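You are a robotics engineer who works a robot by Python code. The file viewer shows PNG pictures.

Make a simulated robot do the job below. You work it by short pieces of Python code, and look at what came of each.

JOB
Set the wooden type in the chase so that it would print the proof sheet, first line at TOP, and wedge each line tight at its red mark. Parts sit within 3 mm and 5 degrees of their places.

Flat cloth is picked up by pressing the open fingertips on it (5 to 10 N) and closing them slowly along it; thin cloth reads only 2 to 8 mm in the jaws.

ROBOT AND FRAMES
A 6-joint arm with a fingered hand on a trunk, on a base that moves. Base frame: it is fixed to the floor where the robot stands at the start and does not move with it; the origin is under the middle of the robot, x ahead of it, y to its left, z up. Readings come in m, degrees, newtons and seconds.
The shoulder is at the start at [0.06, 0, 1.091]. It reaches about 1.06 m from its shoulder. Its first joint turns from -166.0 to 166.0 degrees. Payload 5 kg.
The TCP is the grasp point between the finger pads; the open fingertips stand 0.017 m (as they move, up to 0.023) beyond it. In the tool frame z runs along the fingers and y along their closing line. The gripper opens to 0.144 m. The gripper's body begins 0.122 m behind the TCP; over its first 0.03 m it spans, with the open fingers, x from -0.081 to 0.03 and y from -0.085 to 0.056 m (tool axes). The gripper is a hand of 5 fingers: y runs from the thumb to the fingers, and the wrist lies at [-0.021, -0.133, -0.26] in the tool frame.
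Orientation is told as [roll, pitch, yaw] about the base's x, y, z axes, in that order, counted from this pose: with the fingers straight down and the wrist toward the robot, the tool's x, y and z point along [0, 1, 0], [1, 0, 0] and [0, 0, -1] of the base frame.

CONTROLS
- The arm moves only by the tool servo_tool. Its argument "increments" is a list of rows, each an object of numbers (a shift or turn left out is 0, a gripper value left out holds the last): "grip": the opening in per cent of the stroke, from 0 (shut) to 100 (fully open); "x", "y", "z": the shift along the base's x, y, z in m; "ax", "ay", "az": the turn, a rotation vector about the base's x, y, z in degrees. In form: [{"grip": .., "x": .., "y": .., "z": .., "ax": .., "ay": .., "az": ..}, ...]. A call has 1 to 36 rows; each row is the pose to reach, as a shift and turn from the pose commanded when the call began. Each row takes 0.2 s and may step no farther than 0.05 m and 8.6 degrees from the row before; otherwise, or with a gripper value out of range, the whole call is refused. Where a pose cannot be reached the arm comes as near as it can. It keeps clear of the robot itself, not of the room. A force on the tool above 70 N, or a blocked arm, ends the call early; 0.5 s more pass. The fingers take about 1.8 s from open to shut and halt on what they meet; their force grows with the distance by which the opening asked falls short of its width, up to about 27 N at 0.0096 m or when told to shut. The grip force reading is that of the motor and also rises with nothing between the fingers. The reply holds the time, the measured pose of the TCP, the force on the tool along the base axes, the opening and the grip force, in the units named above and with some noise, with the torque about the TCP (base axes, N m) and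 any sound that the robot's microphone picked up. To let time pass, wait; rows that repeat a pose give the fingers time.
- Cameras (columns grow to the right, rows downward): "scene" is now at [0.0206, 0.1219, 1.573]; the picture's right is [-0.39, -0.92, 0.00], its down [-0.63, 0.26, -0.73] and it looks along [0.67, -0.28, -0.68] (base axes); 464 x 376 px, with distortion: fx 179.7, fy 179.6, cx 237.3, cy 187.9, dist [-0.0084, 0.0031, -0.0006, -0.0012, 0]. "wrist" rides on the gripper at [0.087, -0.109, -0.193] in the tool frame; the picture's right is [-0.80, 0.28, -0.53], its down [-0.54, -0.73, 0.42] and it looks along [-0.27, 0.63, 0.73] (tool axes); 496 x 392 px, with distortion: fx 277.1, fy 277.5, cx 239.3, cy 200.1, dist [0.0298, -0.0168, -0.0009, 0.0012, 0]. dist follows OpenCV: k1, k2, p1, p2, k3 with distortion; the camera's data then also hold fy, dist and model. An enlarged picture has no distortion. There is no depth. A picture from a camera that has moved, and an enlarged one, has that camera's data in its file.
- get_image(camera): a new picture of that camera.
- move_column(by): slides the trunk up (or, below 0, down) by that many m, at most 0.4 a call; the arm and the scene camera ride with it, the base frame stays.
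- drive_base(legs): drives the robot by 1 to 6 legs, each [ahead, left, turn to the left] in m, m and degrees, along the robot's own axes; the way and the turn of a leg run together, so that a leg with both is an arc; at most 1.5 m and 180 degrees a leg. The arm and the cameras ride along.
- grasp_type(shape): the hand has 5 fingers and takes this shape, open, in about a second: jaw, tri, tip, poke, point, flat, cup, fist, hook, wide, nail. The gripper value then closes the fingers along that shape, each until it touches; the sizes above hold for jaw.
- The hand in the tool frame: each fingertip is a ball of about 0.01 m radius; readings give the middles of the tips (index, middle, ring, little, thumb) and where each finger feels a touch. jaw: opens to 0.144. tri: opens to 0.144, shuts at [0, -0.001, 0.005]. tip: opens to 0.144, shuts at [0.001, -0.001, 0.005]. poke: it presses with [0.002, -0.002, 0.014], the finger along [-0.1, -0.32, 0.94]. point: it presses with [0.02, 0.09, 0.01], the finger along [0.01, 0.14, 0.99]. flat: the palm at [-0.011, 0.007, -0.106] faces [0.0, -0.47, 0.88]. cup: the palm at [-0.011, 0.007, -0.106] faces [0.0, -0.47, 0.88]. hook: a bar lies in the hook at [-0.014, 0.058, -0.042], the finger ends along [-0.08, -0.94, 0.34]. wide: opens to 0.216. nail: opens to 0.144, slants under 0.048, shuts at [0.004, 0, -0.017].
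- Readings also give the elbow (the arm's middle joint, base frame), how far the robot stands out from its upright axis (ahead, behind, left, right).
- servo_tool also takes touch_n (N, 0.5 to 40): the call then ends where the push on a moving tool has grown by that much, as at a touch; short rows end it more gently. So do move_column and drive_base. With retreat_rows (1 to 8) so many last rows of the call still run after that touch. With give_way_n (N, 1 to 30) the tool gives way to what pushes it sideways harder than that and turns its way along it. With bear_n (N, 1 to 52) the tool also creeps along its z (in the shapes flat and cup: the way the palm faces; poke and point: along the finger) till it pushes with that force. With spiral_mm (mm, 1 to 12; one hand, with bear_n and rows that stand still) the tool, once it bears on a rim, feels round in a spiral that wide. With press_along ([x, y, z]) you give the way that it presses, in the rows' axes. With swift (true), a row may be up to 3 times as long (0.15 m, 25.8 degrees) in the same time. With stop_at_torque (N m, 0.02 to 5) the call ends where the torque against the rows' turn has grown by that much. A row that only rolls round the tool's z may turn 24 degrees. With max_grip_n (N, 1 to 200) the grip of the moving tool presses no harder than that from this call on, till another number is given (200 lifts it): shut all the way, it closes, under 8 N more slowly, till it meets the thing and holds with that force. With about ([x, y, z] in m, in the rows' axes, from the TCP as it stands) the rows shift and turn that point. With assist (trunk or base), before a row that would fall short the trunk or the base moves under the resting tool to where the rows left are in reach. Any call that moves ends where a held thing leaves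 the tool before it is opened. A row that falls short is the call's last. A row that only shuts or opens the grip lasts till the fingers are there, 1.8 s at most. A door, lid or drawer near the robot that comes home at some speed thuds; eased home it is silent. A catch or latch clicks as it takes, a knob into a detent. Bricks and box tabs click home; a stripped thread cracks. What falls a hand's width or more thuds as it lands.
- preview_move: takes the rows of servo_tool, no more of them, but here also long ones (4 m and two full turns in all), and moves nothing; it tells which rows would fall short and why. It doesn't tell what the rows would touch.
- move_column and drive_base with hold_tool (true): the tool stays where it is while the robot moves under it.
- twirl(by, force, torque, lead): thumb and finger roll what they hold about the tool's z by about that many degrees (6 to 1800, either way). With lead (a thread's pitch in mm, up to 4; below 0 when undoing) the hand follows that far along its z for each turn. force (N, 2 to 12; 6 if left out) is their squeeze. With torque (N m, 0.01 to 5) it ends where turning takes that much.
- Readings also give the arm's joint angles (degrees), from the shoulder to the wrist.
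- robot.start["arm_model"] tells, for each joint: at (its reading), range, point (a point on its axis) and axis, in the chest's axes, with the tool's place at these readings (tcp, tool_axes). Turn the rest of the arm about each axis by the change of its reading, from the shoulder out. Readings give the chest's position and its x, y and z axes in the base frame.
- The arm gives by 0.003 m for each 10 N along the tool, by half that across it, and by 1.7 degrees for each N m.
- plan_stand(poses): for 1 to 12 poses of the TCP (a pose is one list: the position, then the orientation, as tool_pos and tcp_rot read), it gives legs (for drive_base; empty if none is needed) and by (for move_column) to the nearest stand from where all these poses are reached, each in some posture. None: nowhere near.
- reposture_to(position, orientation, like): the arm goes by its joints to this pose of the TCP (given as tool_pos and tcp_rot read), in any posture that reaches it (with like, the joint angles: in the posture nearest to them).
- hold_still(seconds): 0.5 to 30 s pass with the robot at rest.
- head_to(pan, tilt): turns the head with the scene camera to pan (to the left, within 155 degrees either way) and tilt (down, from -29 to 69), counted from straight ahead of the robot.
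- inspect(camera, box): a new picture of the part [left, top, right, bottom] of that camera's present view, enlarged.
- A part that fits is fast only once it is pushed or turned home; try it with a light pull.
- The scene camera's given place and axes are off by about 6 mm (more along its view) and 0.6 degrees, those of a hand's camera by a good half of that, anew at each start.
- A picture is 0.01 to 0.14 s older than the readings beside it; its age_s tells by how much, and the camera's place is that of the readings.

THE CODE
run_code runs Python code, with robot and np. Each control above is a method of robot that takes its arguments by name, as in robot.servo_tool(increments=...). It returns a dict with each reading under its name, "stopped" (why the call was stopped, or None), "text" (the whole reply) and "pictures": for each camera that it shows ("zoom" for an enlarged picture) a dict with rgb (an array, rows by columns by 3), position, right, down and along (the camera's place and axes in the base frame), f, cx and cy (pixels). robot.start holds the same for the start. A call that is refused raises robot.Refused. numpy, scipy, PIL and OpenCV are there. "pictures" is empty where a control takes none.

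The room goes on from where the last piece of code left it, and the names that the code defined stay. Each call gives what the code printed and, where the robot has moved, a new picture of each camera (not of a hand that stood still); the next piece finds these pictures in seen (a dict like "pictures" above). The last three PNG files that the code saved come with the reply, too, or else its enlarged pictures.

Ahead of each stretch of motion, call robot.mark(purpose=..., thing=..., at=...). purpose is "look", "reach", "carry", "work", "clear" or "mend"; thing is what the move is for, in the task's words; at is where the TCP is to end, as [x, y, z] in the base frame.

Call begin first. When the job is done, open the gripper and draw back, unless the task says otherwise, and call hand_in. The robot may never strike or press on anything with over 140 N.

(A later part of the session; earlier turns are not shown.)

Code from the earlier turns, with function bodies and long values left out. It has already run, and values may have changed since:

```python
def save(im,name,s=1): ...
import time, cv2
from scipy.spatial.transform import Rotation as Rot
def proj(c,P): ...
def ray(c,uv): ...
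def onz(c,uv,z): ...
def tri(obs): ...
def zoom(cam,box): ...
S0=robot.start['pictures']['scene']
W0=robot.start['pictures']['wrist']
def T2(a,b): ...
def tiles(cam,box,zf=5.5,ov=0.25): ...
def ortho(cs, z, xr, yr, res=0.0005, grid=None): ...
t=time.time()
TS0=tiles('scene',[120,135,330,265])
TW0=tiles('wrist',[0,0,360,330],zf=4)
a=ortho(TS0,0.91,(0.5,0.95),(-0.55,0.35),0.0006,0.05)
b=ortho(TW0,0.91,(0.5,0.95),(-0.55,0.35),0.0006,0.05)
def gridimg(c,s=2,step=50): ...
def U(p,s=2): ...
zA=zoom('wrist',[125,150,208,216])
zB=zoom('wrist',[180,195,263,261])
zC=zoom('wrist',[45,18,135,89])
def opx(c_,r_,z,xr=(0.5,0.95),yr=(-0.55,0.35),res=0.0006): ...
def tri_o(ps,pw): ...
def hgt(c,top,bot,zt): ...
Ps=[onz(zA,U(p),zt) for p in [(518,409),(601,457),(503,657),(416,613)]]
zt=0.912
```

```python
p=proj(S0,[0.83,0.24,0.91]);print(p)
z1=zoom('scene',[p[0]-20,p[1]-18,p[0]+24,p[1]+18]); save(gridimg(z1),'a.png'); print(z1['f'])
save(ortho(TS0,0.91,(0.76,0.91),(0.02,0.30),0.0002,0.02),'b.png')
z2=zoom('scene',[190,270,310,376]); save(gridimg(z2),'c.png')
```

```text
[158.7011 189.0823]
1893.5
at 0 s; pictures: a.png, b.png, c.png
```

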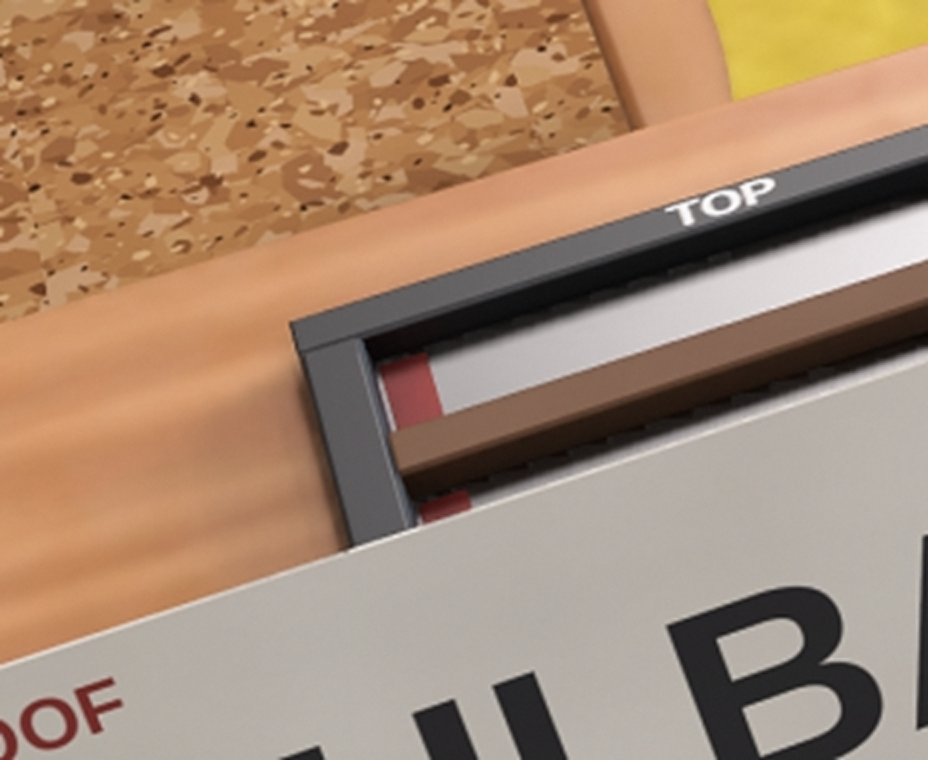

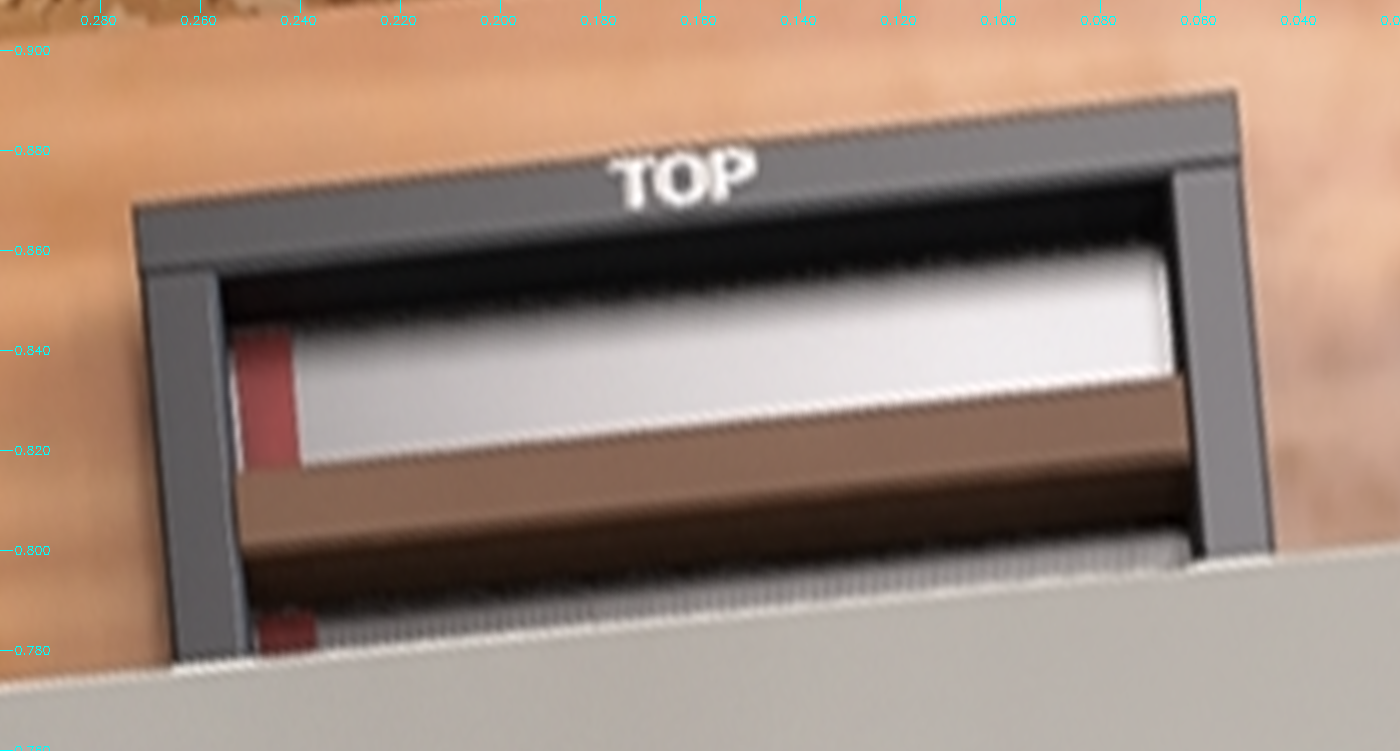

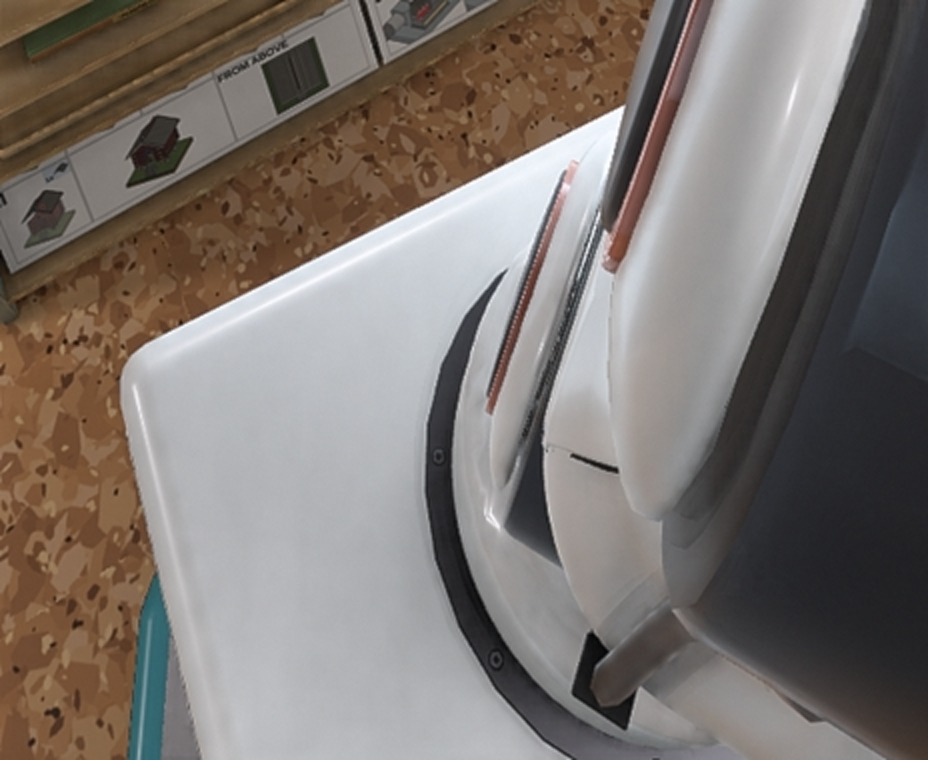

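```python
AM=robot.start['arm_model']
q0=np.array(AM['at']);AX=np.array(AM['axis']);PT=np.array(AM['point']);RG=np.array(AM['range'])
IDX=[0,1,3,4,5,6]
R0=np.array([[0,1,0],[1,0,0],[0,0,-1]],float).T  # columns: tool x,y,z in base
def Rtool(rpy): return Rot.from_euler('xyz',rpy,degrees=True).as_matrix()@R0
def fk(q,full=False):
    R=np.eye(3);t=np.zeros(3);pts=[];axs=[]
    for i in IDX:
        a=AX[i]/np.linalg.norm(AX[i]); pts.append(R@PT[i]+t); axs.append(R@a)
        Ri=Rot.from_rotvec(a*np.radians(q[i]-q0[i])).as_matrix()
        t=t+R@(PT[i]-Ri@PT[i]);R=R@Ri
    p=R@np.array(AM['tcp'])+t; Rt=R@np.array(AM['tool_axes']).T
    return (p,Rt,np.array(pts),np.array(axs)) if full else (p,Rt)
def ik(p,Rt,q,chest=(0,0,1.0904),hd=0,it=40):
    Rb=Rot.from_euler('z',hd,degrees=True).as_matrix()
    p=Rb.T@(np.array(p)-np.array(chest));Rt=Rb.T@Rt;q=np.array(q,float)
    for k in range(it):
        pc,Rc,pts,axs=fk(q,True)
        e=np.r_[p-pc,0.3*Rot.from_matrix(Rt@Rc.T).as_rotvec()]
        if np.linalg.norm(e)<1e-5:break
        J=np.vstack([np.cross(axs,pc-pts).T,0.3*axs.T])
        dq=J.T@np.linalg.solve(J@J.T+1e-5*np.eye(6),e)
        m=np.abs(dq).max()
        if m>0.3:dq*=0.3/m
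        q[IDX]+=np.degrees(dq); q=np.clip(q,RG[:,0],RG[:,1])
    return q,np.linalg.norm(e)
def follow(p0,y0,p1,y1,q,n=25,**k):
    qs=[];em=0
    for s in np.linspace(0,1,n):
        q,e=ik(np.array(p0)*(1-s)+np.array(p1)*s,Rtool([0,0,y0*(1-s)+y1*s]),q,**k);qs.append(q);em=max(em,e)
    return np.array(qs),em
blocks={'J':((0.803,-0.262),-175),'U':((0.68,-0.087),-142),'L1':((0.785,-0.203),-88),'B':((0.79,-0.435),-75),'A1':((0.605,-0.055),75),'L2':((0.635,-0.258),-135),
'2':((0.655,-0.385),-130),'7':((0.555,-0.05),88),'_':((0.642,-0.188),40),'D':((0.885,-0.45),60),'E':((0.745,-0.298),45),'C':((0.855,-0.355),85),
'S':((0.835,-0.047),35),'K':((0.575,-0.145),-168),'O':((0.71,-0.162),-60),'L3':((0.73,-0.465),-60),'A2':((0.78,-0.365),-90),'N':((0.585,-0.48),-40)}
for chest in [(0,0,1.0904),(0.10,-0.10,1.17)]:
    print(chest)
    qc,e=follow([0.4256,-0.2537,1.1387],0,[0.8,0.15,0.97],5.7,q0,chest=chest); qc=qc[-1]; print('chase',qc.round(0),e)
    for n,(xy,yw) in blocks.items():
        out=[]
        for y in ([yw] if abs(yw)<120 else [yw,yw+360]):
            qs,e=follow([0.8,0.15,0.97],5.7,[*xy,0.93],y,qc,chest=chest)
            out.append((y,qs[-1].round(0).tolist(),round(e,4),round(np.abs(np.diff(qs,axis=0)).max(),0)))
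        print(n,out)
```

```text
(0, 0, 1.0904)
chase [-11.  34.   0.  80. -15.  34.   1.] 1.4928100041726586e-06
J [(-175, [15.0, 72.0, 0.0, 19.0, -42.0, 133.0, 127.0], np.float64(0.1841), np.float64(19.0)), (185, [17.0, 75.0, 0.0, 19.0, -22.0, 143.0, -166.0], np.float64(0.4972), np.float64(21.0))]
U [(-142, [-1.0, 54.0, 0.0, 53.0, -69.0, 130.0, 96.0], np.float64(0.0), np.float64(13.0)), (218, [-4.0, 45.0, 0.0, 66.0, -63.0, 124.0, -172.0], np.float64(0.4842), np.float64(32.0))]
L1 [(-88, [6.0, 51.0, 0.0, 57.0, -63.0, 84.0, 71.0], np.float64(0.0), np.float64(7.0))]
B [(-75, [25.0, 63.0, 0.0, 37.0, -52.0, 70.0, 43.0], np.float64(0.0), np.float64(9.0))]
A1 [(75, [20.0, 28.0, 0.0, 96.0, 19.0, 78.0, -137.0], np.float64(0.0), np.float64(9.0))]
L2 [(-135, [13.0, 45.0, 0.0, 68.0, -65.0, 108.0, 94.0], np.float64(0.0), np.float64(11.0)), (225, [10.0, 36.0, 0.0, 82.0, -62.0, 103.0, -172.0], np.float64(0.4773), np.float64(24.0))]
2 [(-130, [22.0, 55.0, 0.0, 51.0, -69.0, 107.0, 80.0], np.float64(0.0), np.float64(10.0)), (230, [20.0, 83.0, 0.0, 6.0, -44.0, 162.0, -172.0], np.float64(0.7543), np.float64(28.0))]
7 [(88, [20.0, 25.0, 0.0, 100.0, 12.0, 85.0, -150.0], np.float64(0.0), np.float64(10.0))]
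_ [(40, [30.0, 29.0, 0.0, 94.0, 29.0, 62.0, -114.0], np.float64(0.0), np.float64(6.0))]
D [(60, [37.0, 74.0, 0.0, 19.0, 4.0, 105.0, -124.0], np.float64(0.1921), np.float64(18.0))]
E [(45, [34.0, 58.0, 0.0, 45.0, 13.0, 87.0, -114.0], np.float64(0.0), np.float64(7.0))]
C [(85, [31.0, 71.0, 0.0, 25.0, -3.0, 116.0, -147.0], np.float64(0.1628), np.float64(14.0))]
S [(35, [12.0, 49.0, 0.0, 61.0, 20.0, 57.0, -81.0], np.float64(0.0), np.float64(4.0))]
K [(-168, [9.0, 41.0, 0.0, 75.0, -55.0, 123.0, 118.0], np.float64(0.0), np.float64(15.0)), (192, [6.0, 37.0, 0.0, 80.0, -53.0, 122.0, -172.0], np.float64(0.3529), np.float64(20.0))]
O [(-60, [6.0, 29.0, 0.0, 95.0, -59.0, 50.0, 72.0], np.float64(0.0), np.float64(5.0))]
L3 [(-60, [32.0, 48.0, 0.0, 63.0, -39.0, 45.0, 33.0], np.float64(0.0), np.float64(4.0))]
A2 [(-90, [18.0, 60.0, 0.0, 41.0, -61.0, 83.0, 58.0], np.float64(0.0), np.float64(7.0))]
N [(-40, [45.0, 30.0, 0.0, 92.0, 2.0, 24.0, -18.0], np.float64(0.0), np.float64(4.0))]
(0.1, -0.1, 1.17)
chase [-23.  30.   0.  99. -40.  21.  42.] 5.8135364386553695e-06
J [(-175, [10.0, 78.0, 0.0, 19.0, -65.0, 147.0, 109.0], np.float64(0.0469), np.float64(15.0)), (185, [5.0, 77.0, 0.0, 21.0, -81.0, 164.0, -172.0], np.float64(0.4966), np.float64(36.0))]
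U [(-142, [-10.0, 43.0, 0.0, 84.0, -50.0, 106.0, 125.0], np.float64(0.0), np.float64(13.0)), (218, [-12.0, 39.0, 0.0, 89.0, -48.0, 104.0, -172.0], np.float64(0.324), np.float64(40.0))]
L1 [(-88, [-3.0, 40.0, 0.0, 89.0, -63.0, 71.0, 97.0], np.float64(0.0), np.float64(7.0))]
B [(-75, [20.0, 42.0, 0.0, 86.0, -62.0, 47.0, 78.0], np.float64(0.0), np.float64(5.0))]
A1 [(75, [12.0, 20.0, 0.0, 122.0, 37.0, 58.0, -141.0], np.float64(0.0), np.float64(19.0))]
L2 [(-135, [5.0, 34.0, 0.0, 99.0, -55.0, 89.0, 118.0], np.float64(0.0), np.float64(12.0)), (225, [4.0, 29.0, 0.0, 106.0, -54.0, 88.0, -172.0], np.float64(0.3575), np.float64(44.0))]
2 [(-130, [17.0, 38.0, 0.0, 92.0, -60.0, 84.0, 108.0], np.float64(0.0), np.float64(11.0)), (230, [16.0, 32.0, 0.0, 102.0, -59.0, 81.0, -172.0], np.float64(0.4078), np.float64(47.0))]
7 [(88, [12.0, 18.0, 0.0, 126.0, 29.0, 64.0, -151.0], np.float64(0.0), np.float64(22.0))]
_ [(40, [26.0, 20.0, 0.0, 123.0, 50.0, 45.0, -128.0], np.float64(0.0), np.float64(17.0))]
D [(60, [35.0, 75.0, 0.0, 26.0, 6.0, 100.0, -129.0], np.float64(0.056), np.float64(19.0))]
E [(45, [31.0, 39.0, 0.0, 91.0, 32.0, 60.0, -124.0], np.float64(0.0), np.float64(17.0))]
C [(85, [29.0, 83.0, 0.0, 11.0, -9.0, 124.0, -153.0], np.float64(0.0388), np.float64(26.0))]
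S [(35, [4.0, 37.0, 0.0, 94.0, 43.0, 33.0, -90.0], np.float64(0.0), np.float64(9.0))]
K [(-168, [-0.0, 32.0, 0.0, 102.0, -37.0, 99.0, 141.0], np.float64(0.0), np.float64(15.0)), (192, [-2.0, 30.0, 0.0, 105.0, -36.0, 98.0, -172.0], np.float64(0.2423), np.float64(36.0))]
O [(-60, [-5.0, 23.0, 0.0, 117.0, -72.0, 46.0, 101.0], np.float64(0.0), np.float64(6.0))]
L3 [(-60, [28.0, 33.0, 0.0, 100.0, -61.0, 26.0, 72.0], np.float64(0.0), np.float64(4.0))]
A2 [(-90, [12.0, 42.0, 0.0, 86.0, -64.0, 63.0, 89.0], np.float64(0.0), np.float64(7.0))]
N [(-40, [45.0, 20.0, 0.0, 123.0, -106.0, -4.0, 104.0], np.float64(0.0243), np.float64(87.0))]
at 0 s; pictures: none, as the robot has not moved
```

```python
print('cabinet foot',onz(z2,U((8,320)),0))
print('platform corner',[onz(z2,U((130,355)),zz) for zz in (0.7,0.8,0.85)])
zt_=zoom('scene',[120,170,340,330]); save(gridimg(zt_),'a.png')
save(ortho([zt_],0.895,(0.35,0.7),(-0.6,0.5),0.0008,0.05),'b.png')
zh=zoom('scene',[262,90,372,200]); save(gridimg(zh),'c.png')
print(robot.plan_stand(poses=[[0.885,-0.46,0.925,0,0,60],[0.855,-0.355,0.925,0,0,85],[0.835,0.235,0.925,0,0,5.7],[0.80,-0.26,0.925,0,0,-85],[0.85,0.08,0.925,0,0,95.7],[0.575,-0.145,0.925,0,0,-168]]))
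```

```text
cabinet foot [0.4635 0.3424 0.    ]
platform corner [array([0.2235, 0.1842, 0.7   ]), array([0.2002, 0.177 , 0.8   ]), array([0.1886, 0.1735, 0.85  ])]
{'stopped': None, 'text': 'legs: [[0.15, -0.225, 0.0]]\nby: 0.0', 'legs': [[0.15, -0.225, 0.0]], 'by': 0.0, 'pictures': {}}
at 0 s; pictures: scene, wrist, a.png, b.png, c.png
```

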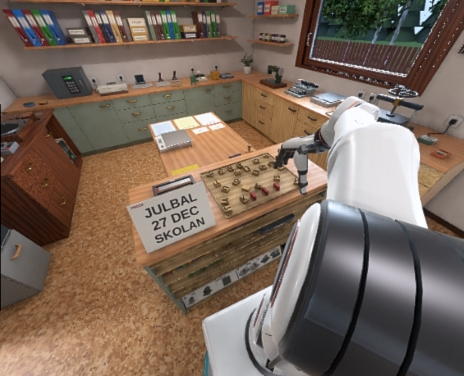

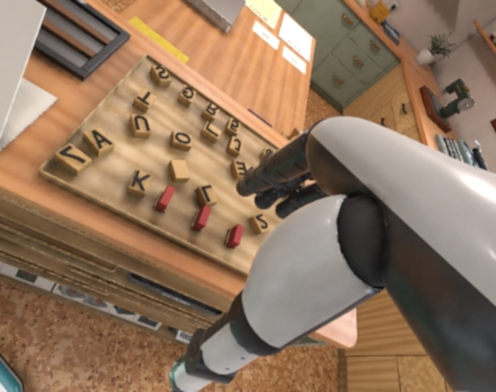

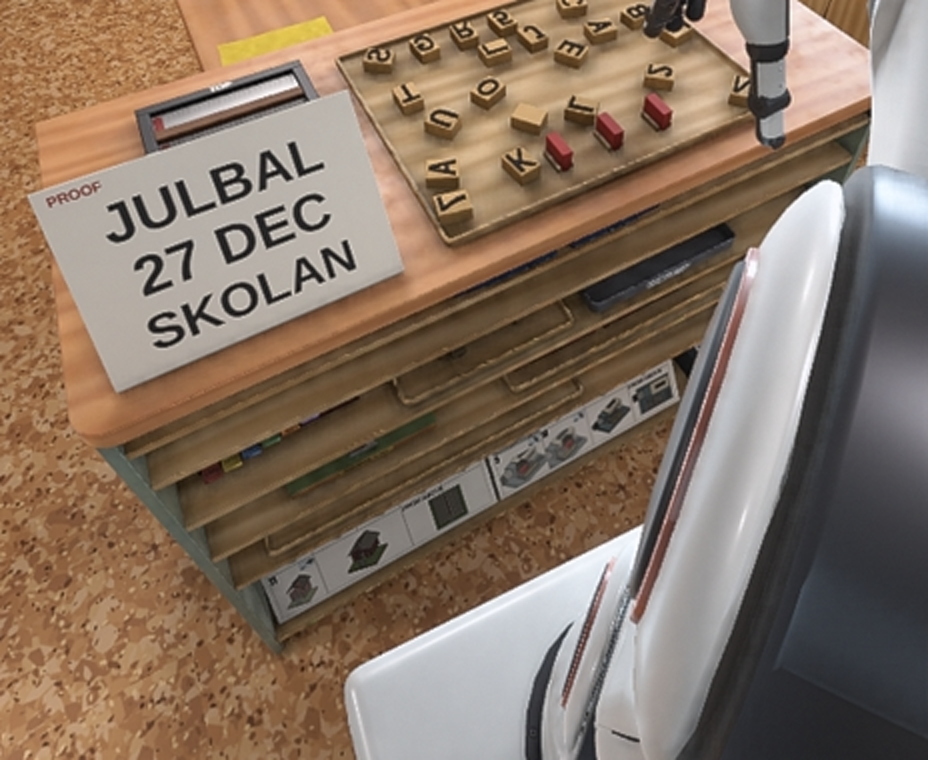

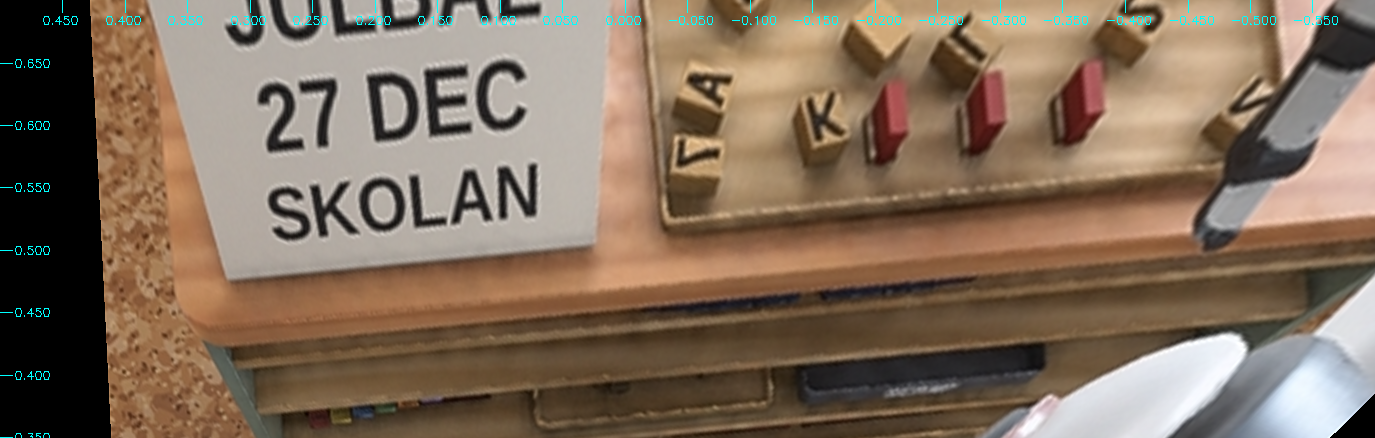

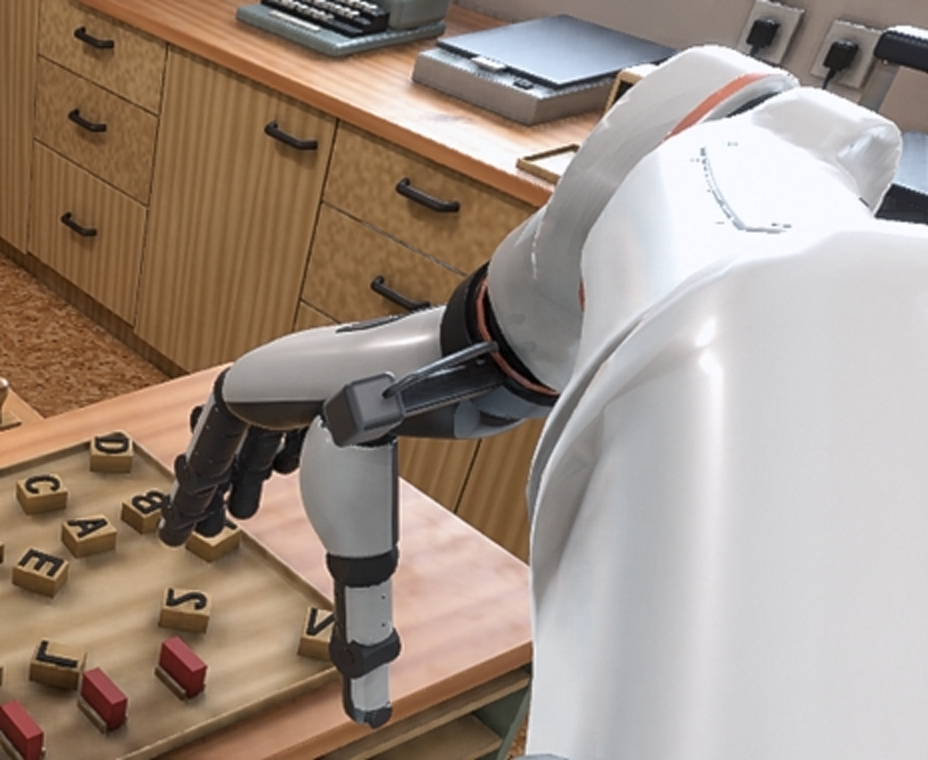

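```python
blocks['J']=((0.803,-0.262),-85)
def check(chest,hd,verbose=False):
    qc,e=follow([0.4256+chest[0],-0.2537+chest[1],1.1387],hd,[0.8,0.15,0.97],5.7,q0,chest=chest,hd=hd,n=12); qc=qc[-1]
    res={}
    T=dict(blocks); T.update({'r1L':((0.835,0.235),5.7),'r3R':((0.74,0.07),5.7),'r3L':((0.725,0.225),5.7),'Jp':((0.853,0.08),95.7),'w1':((0.835,0.25),95.7),'w3':((0.725,0.24),95.7),'wp':((0.57,-0.19),5),'wp3':((0.58,-0.335),5),'wq':((0.57,-0.19),95)})
    for n,(xy,yw) in T.items():
        qs,e=follow([0.8,0.15,0.97],5.7,[*xy,0.92],yw,qc,chest=chest,hd=hd,n=14)
        res[n]=(round(e,3),int(qs[:,3].min()),int(qs[:,3].max()),int(qs[:,5].min()),int(np.abs(np.diff(qs,axis=0)).max()),qs[-1].round(0).astype(int).tolist())
    if verbose:
        for n in res: print(n,res[n])
    return res
for chest in [(0.125,-0.24,1.0904),(0.125,-0.24,1.03),(0.125,-0.2,1.0904),(0.125,-0.28,1.0904)]:
    r=check(chest,5)
    print(chest,{n:v[:5] for n,v in r.items() if v[0]>0.001 or v[1]<30 or v[3]<15 or v[4]>25})
_=check((0.125,-0.24,1.0904),5,True)
```

```text
(0.125, -0.24, 1.0904) {'N': (np.float64(0.0), 85, 140, 10, 9), 'w1': (np.float64(0.009), 2, 85, 31, 30), 'wp': (np.float64(0.06), 85, 147, 10, 24), 'wp3': (np.float64(0.0), 85, 144, 11, 26), 'wq': (np.float64(0.0), 85, 123, 21, 27)}
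(0.125, -0.24, 1.03) {'w1': (np.float64(0.018), 21, 81, 39, 17), 'wp': (np.float64(0.003), 81, 147, 23, 12)}
(0.125, -0.2, 1.0904) {'D': (np.float64(0.0), 27, 100, 24, 23), 'C': (np.float64(0.0), 38, 100, 24, 26), 'N': (np.float64(0.0), 91, 137, 9, 13), 'w1': (np.float64(0.0), 29, 91, 28, 16), 'wp': (np.float64(0.057), 91, 147, 10, 23), 'wp3': (np.float64(0.0), 91, 142, 12, 23), 'wq': (np.float64(0.0), 91, 122, 21, 28)}
(0.125, -0.28, 1.0904) {'N': (np.float64(0.0), 79, 142, 13, 9), 'w1': (np.float64(0.027), 2, 79, 33, 31), 'wp': (np.float64(0.05), 79, 147, 10, 15), 'wp3': (np.float64(0.006), 79, 147, 10, 28), 'wq': (np.float64(0.0), 79, 124, 21, 26)}
J (np.float64(0.0), 85, 96, 40, 8, [-5, 33, 0, 89, -63, 80, 91])
U (np.float64(0.0), 76, 87, 40, 14, [-18, 40, 0, 78, -51, 121, 125])
L1 (np.float64(0.0), 85, 94, 40, 8, [-11, 34, 0, 88, -63, 86, 95])
B (np.float64(0.0), 85, 106, 40, 7, [13, 28, 0, 98, -62, 57, 82])
A1 (np.float64(0.0), 85, 126, 20, 20, [-1, 8, 0, 126, 39, 52, -121])
L2 (np.float64(0.0), 85, 101, 40, 13, [-4, 25, 0, 102, -53, 102, 120])
2 (np.float64(0.0), 85, 106, 40, 13, [9, 26, 0, 101, -58, 95, 110])
7 (np.float64(0.0), 85, 129, 20, 23, [-2, 5, 0, 129, 34, 60, -131])
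_ (np.float64(0.0), 85, 132, 16, 19, [14, 3, 0, 132, 48, 37, -105])
D (np.float64(0.0), 41, 99, 24, 23, [33, 61, 0, 42, 10, 94, -124])
E (np.float64(0.0), 85, 113, 20, 20, [25, 22, 0, 107, 35, 53, -113])
C (np.float64(0.0), 47, 98, 25, 25, [26, 58, 0, 47, 2, 106, -145])
S (np.float64(0.0), 85, 97, 23, 10, [-5, 28, 0, 97, 29, 29, -62])
K (np.float64(0.0), 85, 102, 40, 16, [-10, 25, 0, 102, -33, 109, 147])
O (np.float64(0.0), 85, 114, 40, 7, [-17, 17, 0, 114, -64, 63, 95])
L3 (np.float64(0.0), 85, 117, 36, 6, [20, 17, 0, 114, -62, 38, 76])
A2 (np.float64(0.0), 85, 102, 40, 8, [5, 30, 0, 94, -63, 75, 91])
N (np.float64(0.0), 85, 140, 10, 9, [37, -3, 0, 139, -36, 11, 37])
r1L (np.float64(0.0), 66, 85, 40, 1, [-35, 47, 0, 66, -44, 46, 42])
r3R (np.float64(0.0), 85, 108, 26, 1, [-27, 20, 0, 109, -51, 27, 57])
r3L (np.float64(0.0), 85, 89, 40, 1, [-41, 33, 0, 90, -53, 41, 60])
Jp (np.float64(0.0), 47, 87, 29, 18, [-10, 58, 0, 47, 13, 87, -117])
w1 (np.float64(0.009), 2, 85, 31, 30, [-22, 82, 0, 2, 4, 98, -99])
w3 (np.float64(0.0), 68, 88, 28, 16, [-26, 45, 0, 69, 23, 66, -103])
wp (np.float64(0.06), 85, 147, 10, 24, [2, -17, 0, 147, 7, 10, -14])
wp3 (np.float64(0.0), 85, 144, 11, 26, [32, -9, 0, 145, 52, 25, -89])
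wq (np.float64(0.0), 85, 123, 21, 27, [17, 10, 0, 123, 18, 77, -151])
at 0 s; pictures: none, as the robot has not moved
```

```python
robot.mark(purpose='reach',thing='wooden type in the tray',at=[0.57,-0.425,1.139])
r=robot.drive_base(legs=[[0.114,-0.215,5]]); print(r['text'])
r=robot.grasp_type(shape='tip'); print(r['text'])
```

```text
time: 1.9
tool_pos: [0.5705, -0.4254, 1.139]
tcp_rot: [0.0, -0.1, 5.2]
contact_force: [0.1, 0.0, -0.1]
wrist_torque: [-0.01, 0.02, 0.0]
grip_width: 0.1437
finger_force: 0.0
shape: jaw
fingertips: [[0.0096, 0.0811, 0.0054], [-0.0156, 0.0819, 0.0061], [-0.0386, 0.0825, 0.0003], [-0.0612, 0.0795, -0.0258], [0.0, -0.0832, 0.002]]
joint angles: [49.9, -14.2, 0.0, 115.8, 14.8, 67.2, -81.3]
elbow: [0.1471, -0.1709, 1.447]
trunk travel left (down, up): [-0.5, 0.09]
robot x, y, heading: [0.1236, -0.2137, 5.2]
stands out: [0.534, 0.319, 0.319, 0.343]
chest position: [0.1222, -0.2109, 1.09]
chest axes: [[0.9959, 0.0905, 0.0], [-0.0905, 0.9959, -0.0002], [0.0, 0.0002, 1.0]]
head pan, tilt: [-22.7, 43.0]
time: 2.8
tool_pos: [0.5698, -0.4259, 1.1383]
tcp_rot: [0.0, 0.0, 5.1]
contact_force: [0.4, 0.2, 0.2]
wrist_torque: [0.0, 0.02, 0.01]
grip_width: 0.1401
finger_force: 0.1
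shape: tip
fingertips: [[-0.0004, 0.0765, 0.0054], [-0.0122, -0.0052, -0.0599], [-0.036, -0.0103, -0.0703], [-0.052, -0.0112, -0.0817], [0.0, -0.0832, 0.002]]
joint angles: [49.9, -14.3, 0.0, 115.9, 14.8, 67.0, -81.2]
elbow: [0.1492, -0.1717, 1.4435]
trunk travel left (down, up): [-0.5, 0.09]
robot x, y, heading: [0.1237, -0.2138, 5.2]
stands out: [0.516, 0.319, 0.319, 0.344]
chest position: [0.1225, -0.2113, 1.09]
chest axes: [[0.9959, 0.0904, -0.0002], [-0.0904, 0.9959, 0.0001], [0.0002, -0.0001, 1.0]]
head pan, tilt: [-22.7, 43.0]
at 3 s; pictures: scene, wrist
```

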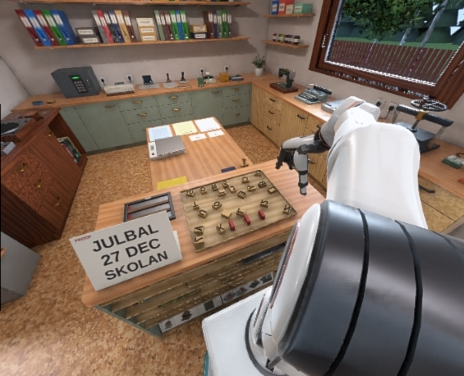

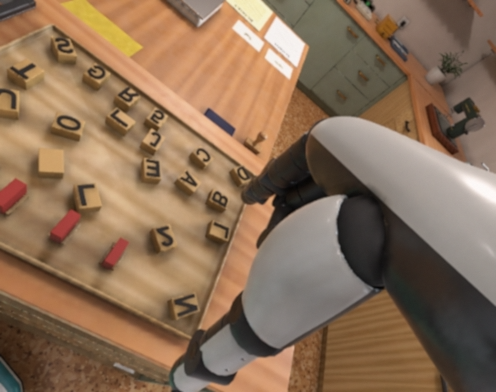

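```python
S1=seen['scene'];W1=seen['wrist'];R1=r
TS1=tiles('scene',[110,165,305,260]); TW1=tiles('wrist',[0,15,270,345],zf=4.5)
print(len(TS1),len(TW1))
a=ortho(TS1,0.91,(0.5,0.95),(-0.55,0.35),0.0006,0.05); b=ortho(TW1,0.91,(0.5,0.95),(-0.55,0.35),0.0006,0.05)
save(a,'a.png');save(b,'b.png')
zh=zoom('scene',[262,130,332,200]); save(gridimg(zh),'c.png')
```

```text
6 15
at 3 s; pictures: a.png, b.png, c.png
```

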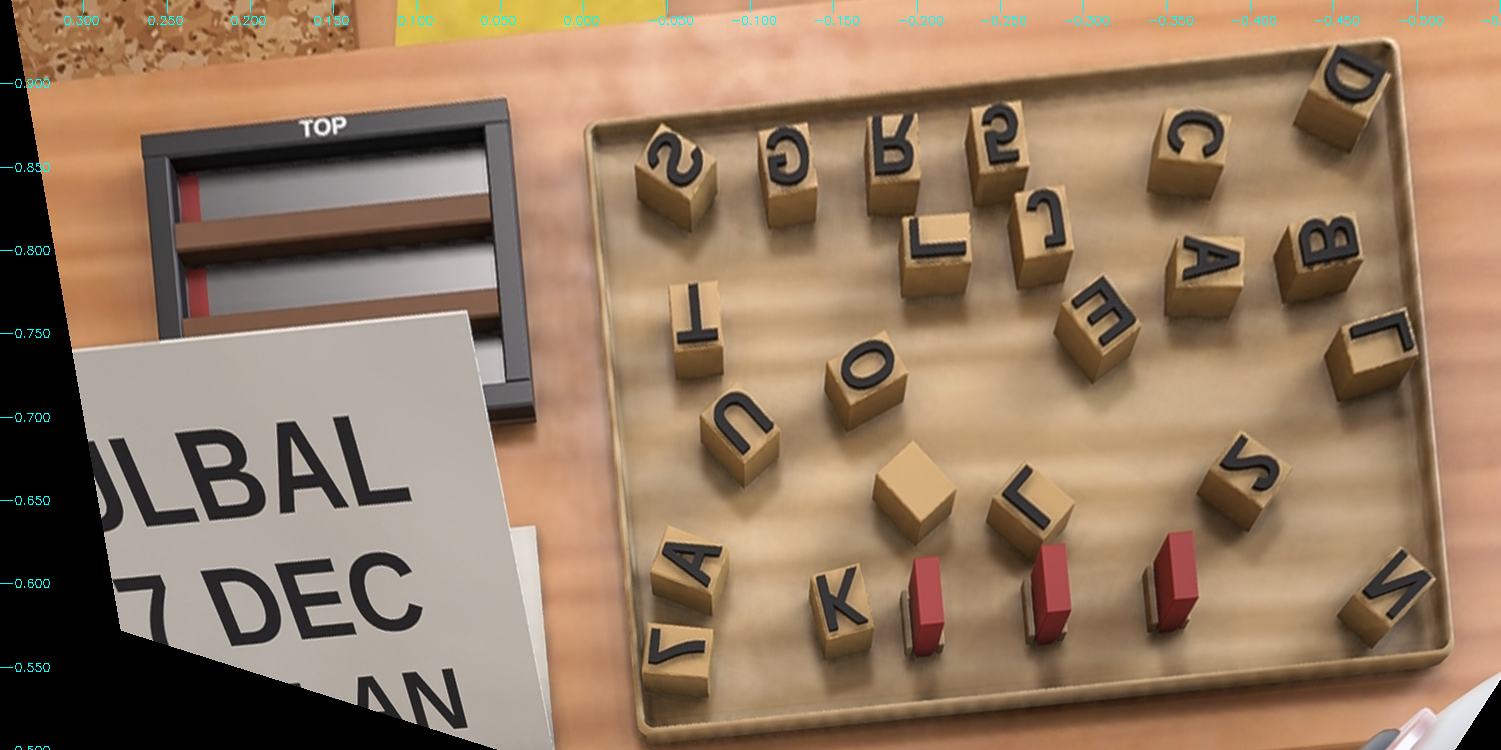

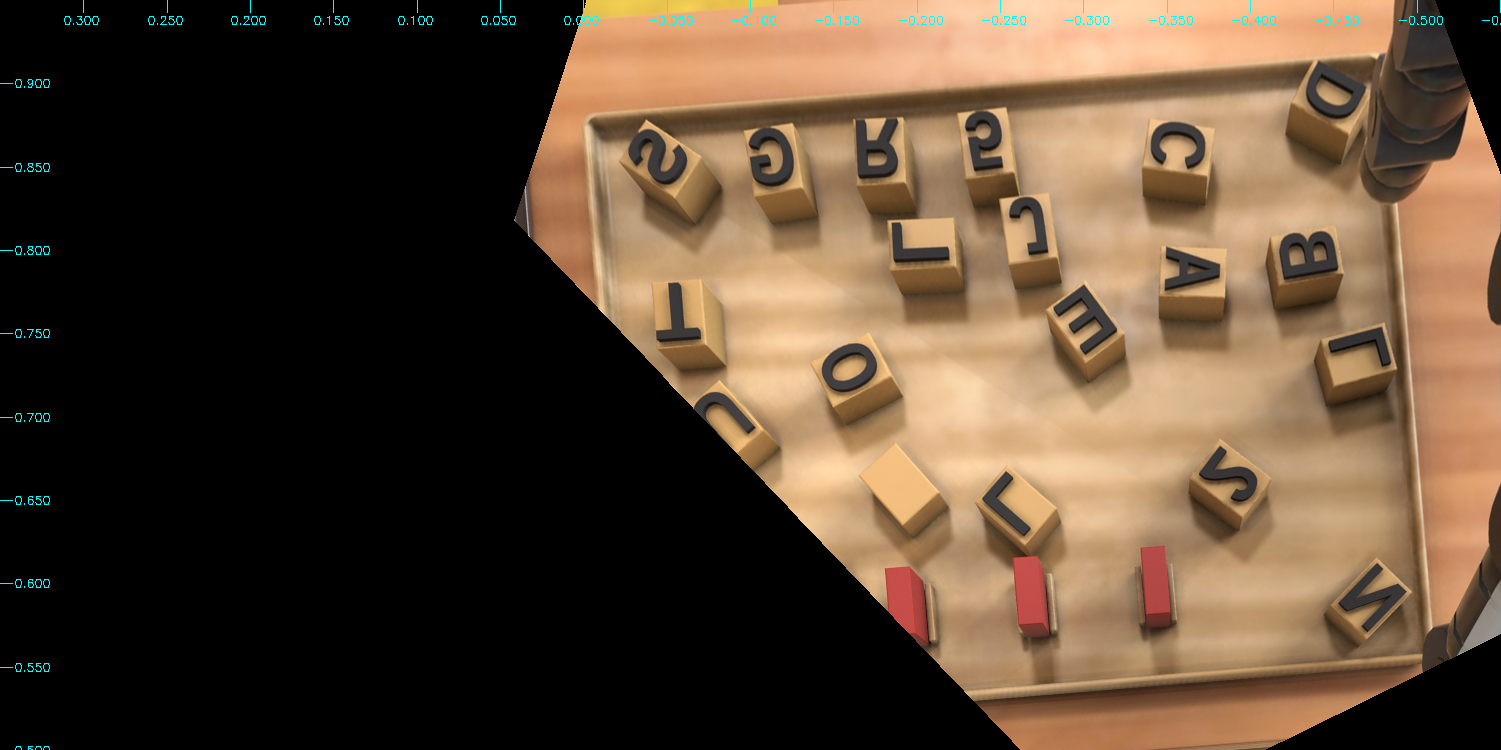

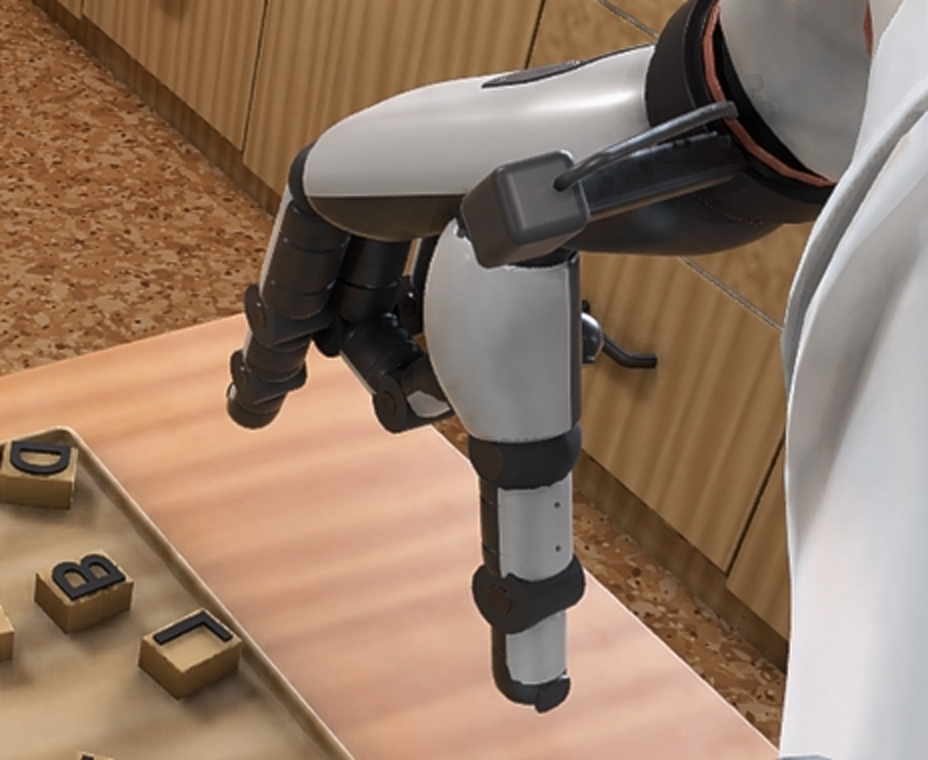

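```python
approx={'J':(1046,220),'U':(742,422),'L1':(938,240),'B':(1328,242),'A1':(690,562),'L2':(1025,495),'2':(1250,465),'7':(676,648),'D':(1355,77),'E':(1104,311),'C':(1195,135),'S':(674,159),'K':(838,598),'O':(868,365),'L3':(1382,335),'A2':(1210,258),'N':(1399,585),'G':(788,156),'R':(893,143),'5':(1000,134),'T':(696,315)}
ZG=0.912
def reproj(c,P,z): return onz(c,proj(c,P),z)
G0={n:reproj(S1,opx(*p,0.91),ZG) for n,p in approx.items()}
def glyph(cs,P,z,half=0.035,res=0.0002,ret=False):
    xr=(P[0]-half,P[0]+half);yr=(P[1]-half,P[1]+half)
    im=ortho(cs,z,xr,yr,res); f=cv2.GaussianBlur(im.astype(np.float32),(0,0),1.0)
    rch=f[...,0]; valid=(im.sum(-1)>0)
    m=((rch<105)&(rch-f[...,2]<22)&valid).astype(np.uint8)
    m=cv2.morphologyEx(m,cv2.MORPH_OPEN,np.ones((5,5),np.uint8))
    n,lab,st,ce=cv2.connectedComponentsWithStats(m)
    best=None
    for i in range(1,n):
        A=st[i,4]*res*res*1e6
        if not 120<A<700: continue
        mm=cv2.dilate((lab==i).astype(np.uint8),np.ones((9,9),np.uint8))>0
        if (mm&~valid).any() or mm[0].any() or mm[-1].any() or mm[:,0].any() or mm[:,-1].any(): continue
        d=np.hypot(*(ce[i]-im.shape[0]/2))*res
        if d<0.02 and (best is None or d<best[0]): best=(d,i,A)
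    if best is None: return None
    i=best[1]; Q=np.array([xr[1]-ce[i][1]*res,yr[1]-ce[i][0]*res,z])
    return (Q,best[2],im,lab==i) if ret else (Q,best[2])
VIEWS={'S0':TS0,'W0':TW0,'S1':TS1,'W1':TW1}
OBS={}
for v,cs in VIEWS.items():
    for n,P in G0.items():
        g=glyph(cs,P,ZG)
        if g: OBS[v,n]=g
for n in G0: print(n,[(v,(OBS[v,n][0][:2]*1000).round(1).tolist(),int(OBS[v,n][1])) for v in VIEWS if (v,n) in OBS])
```

```text
J [('S0', [821.5, -279.0], 276), ('W0', [811.7, -268.8], 286), ('S1', [819.0, -279.4], 280), ('W1', [814.9, -269.5], 298)]
U [('S0', [699.5, -91.3], 417), ('W0', [695.6, -82.6], 414), ('S1', [697.5, -92.9], 404)]
L1 [('S0', [803.0, -207.3], 267), ('W0', [795.2, -198.9], 274), ('S1', [800.3, -208.6], 268), ('W1', [798.6, -199.3], 308)]
B [('S1', [803.1, -445.6], 620), ('W1', [795.3, -434.2], 572)]
A1 [('S0', [615.8, -62.2], 372), ('W0', [612.7, -53.5], 378), ('S1', [613.8, -64.4], 374)]
L2 [('S0', [650.5, -263.3], 292), ('W0', [643.2, -252.2], 288), ('S1', [648.5, -263.9], 273), ('W1', [646.4, -253.0], 281)]
2 [('S0', [672.3, -400.4], 347), ('W0', [661.0, -386.3], 346), ('S1', [669.3, -399.9], 365), ('W1', [663.8, -387.5], 371)]
7 [('S0', [561.2, -50.5], 244), ('W0', [558.7, -40.7], 278), ('S1', [559.4, -52.6], 254)]
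D [('S0', [905.9, -461.1], 534), ('S1', [903.0, -460.6], 541), ('W1', [893.3, -449.7], 531)]
E [('S0', [766.3, -313.4], 462), ('W0', [756.5, -300.3], 411), ('S1', [763.2, -313.5], 466), ('W1', [758.3, -302.6], 487)]
C [('S0', [873.6, -366.7], 324), ('W0', [862.5, -348.2], 190), ('S1', [870.4, -366.9], 325), ('W1', [863.5, -356.8], 355)]
S [('S0', [854.9, -52.7], 386), ('W0', [850.9, -45.9], 432), ('S1', [852.4, -54.8], 394), ('W1', [854.2, -45.7], 497)]
K [('S0', [589.6, -150.8], 396), ('W0', [585.3, -141.2], 377), ('S1', [587.8, -152.4], 381)]
O [('S0', [731.9, -168.7], 382), ('W0', [725.6, -159.7], 407), ('S1', [729.5, -170.1], 386), ('W1', [728.3, -160.3], 433)]
L3 [('S1', [751.2, -480.8], 306), ('W1', [742.8, -467.5], 304)]
A2 [('S0', [796.2, -374.6], 409), ('S1', [793.0, -374.5], 401), ('W1', [786.7, -364.1], 392)]
N [('S1', [598.0, -486.7], 506)]
G [('S0', [856.5, -120.5], 404), ('W0', [850.8, -113.2], 430), ('S1', [853.5, -122.2], 408), ('W1', [853.5, -113.7], 469)]
R [('S0', [861.8, -182.9], 463), ('W0', [854.5, -175.6], 471), ('S1', [859.3, -184.6], 467), ('W1', [857.9, -176.1], 532)]
5 [('S0', [870.0, -248.8], 391), ('W0', [860.7, -239.8], 404), ('S1', [867.4, -249.7], 388), ('W1', [863.9, -240.9], 421)]
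T [('S0', [757.0, -65.3], 273), ('W0', [753.4, -57.7], 288), ('S1', [754.4, -67.5], 261), ('W1', [757.0, -57.6], 346)]
at 3 s; pictures: none, as the robot has not moved
```

```python
import glob,subprocess
fs=glob.glob('/usr/share/fonts/**/*.ttf',recursive=True); print(len(fs),fs[:20])
def upright(cs,P,yaw,z,half=0.03,res=0.0001):
    n=int(2*half/res); a=np.radians(yaw); u=np.array([np.cos(a),np.sin(a),0]); l=np.array([-np.sin(a),np.cos(a),0])
    g=half-np.arange(n)*res; A,B=np.meshgrid(g,g,indexing='ij')
    Q=np.array([P[0],P[1],z])+A[...,None]*u+B[...,None]*l
    return sample(cs,Q)
def sample(cs,P):
    acc=np.zeros(P.shape[:2]+(3,));wt=np.zeros(P.shape[:2])
    for c in cs:
        uv=proj(c,P).astype(np.float32); H,W=c['rgb'].shape[:2]
        w=np.minimum(np.minimum(uv[...,0],W-1-uv[...,0]),np.minimum(uv[...,1],H-1-uv[...,1])).clip(0,None)
        if w.max()<=0: continue
        im=cv2.remap(np.asarray(c['rgb']).astype(np.float32),uv[...,0],uv[...,1],cv2.INTER_CUBIC)
        acc+=im*w[...,None];wt+=w
    return (acc/np.maximum(wt,1e-6)[...,None]).clip(0,255).astype(np.uint8)
ims=[upright(VIEWS[v],OBS[v,'S'][0],y,ZG) for v,y in [('W0',38),('S1',38),('W1',38)]]
ims2=[upright(VIEWS[v],OBS[v,n][0],y,ZG) for v,n,y in [('W0','O',-62),('S1','N',-42),('W0','K',-168)]]
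save(np.vstack([np.hstack(ims),np.hstack(ims2)]),'a.png',0.8)
zp=zoom('scene',[92,248,170,290]); save(gridimg(zp),'b.png')
```

```text
0 []
at 3 s; pictures: a.png, b.png
```

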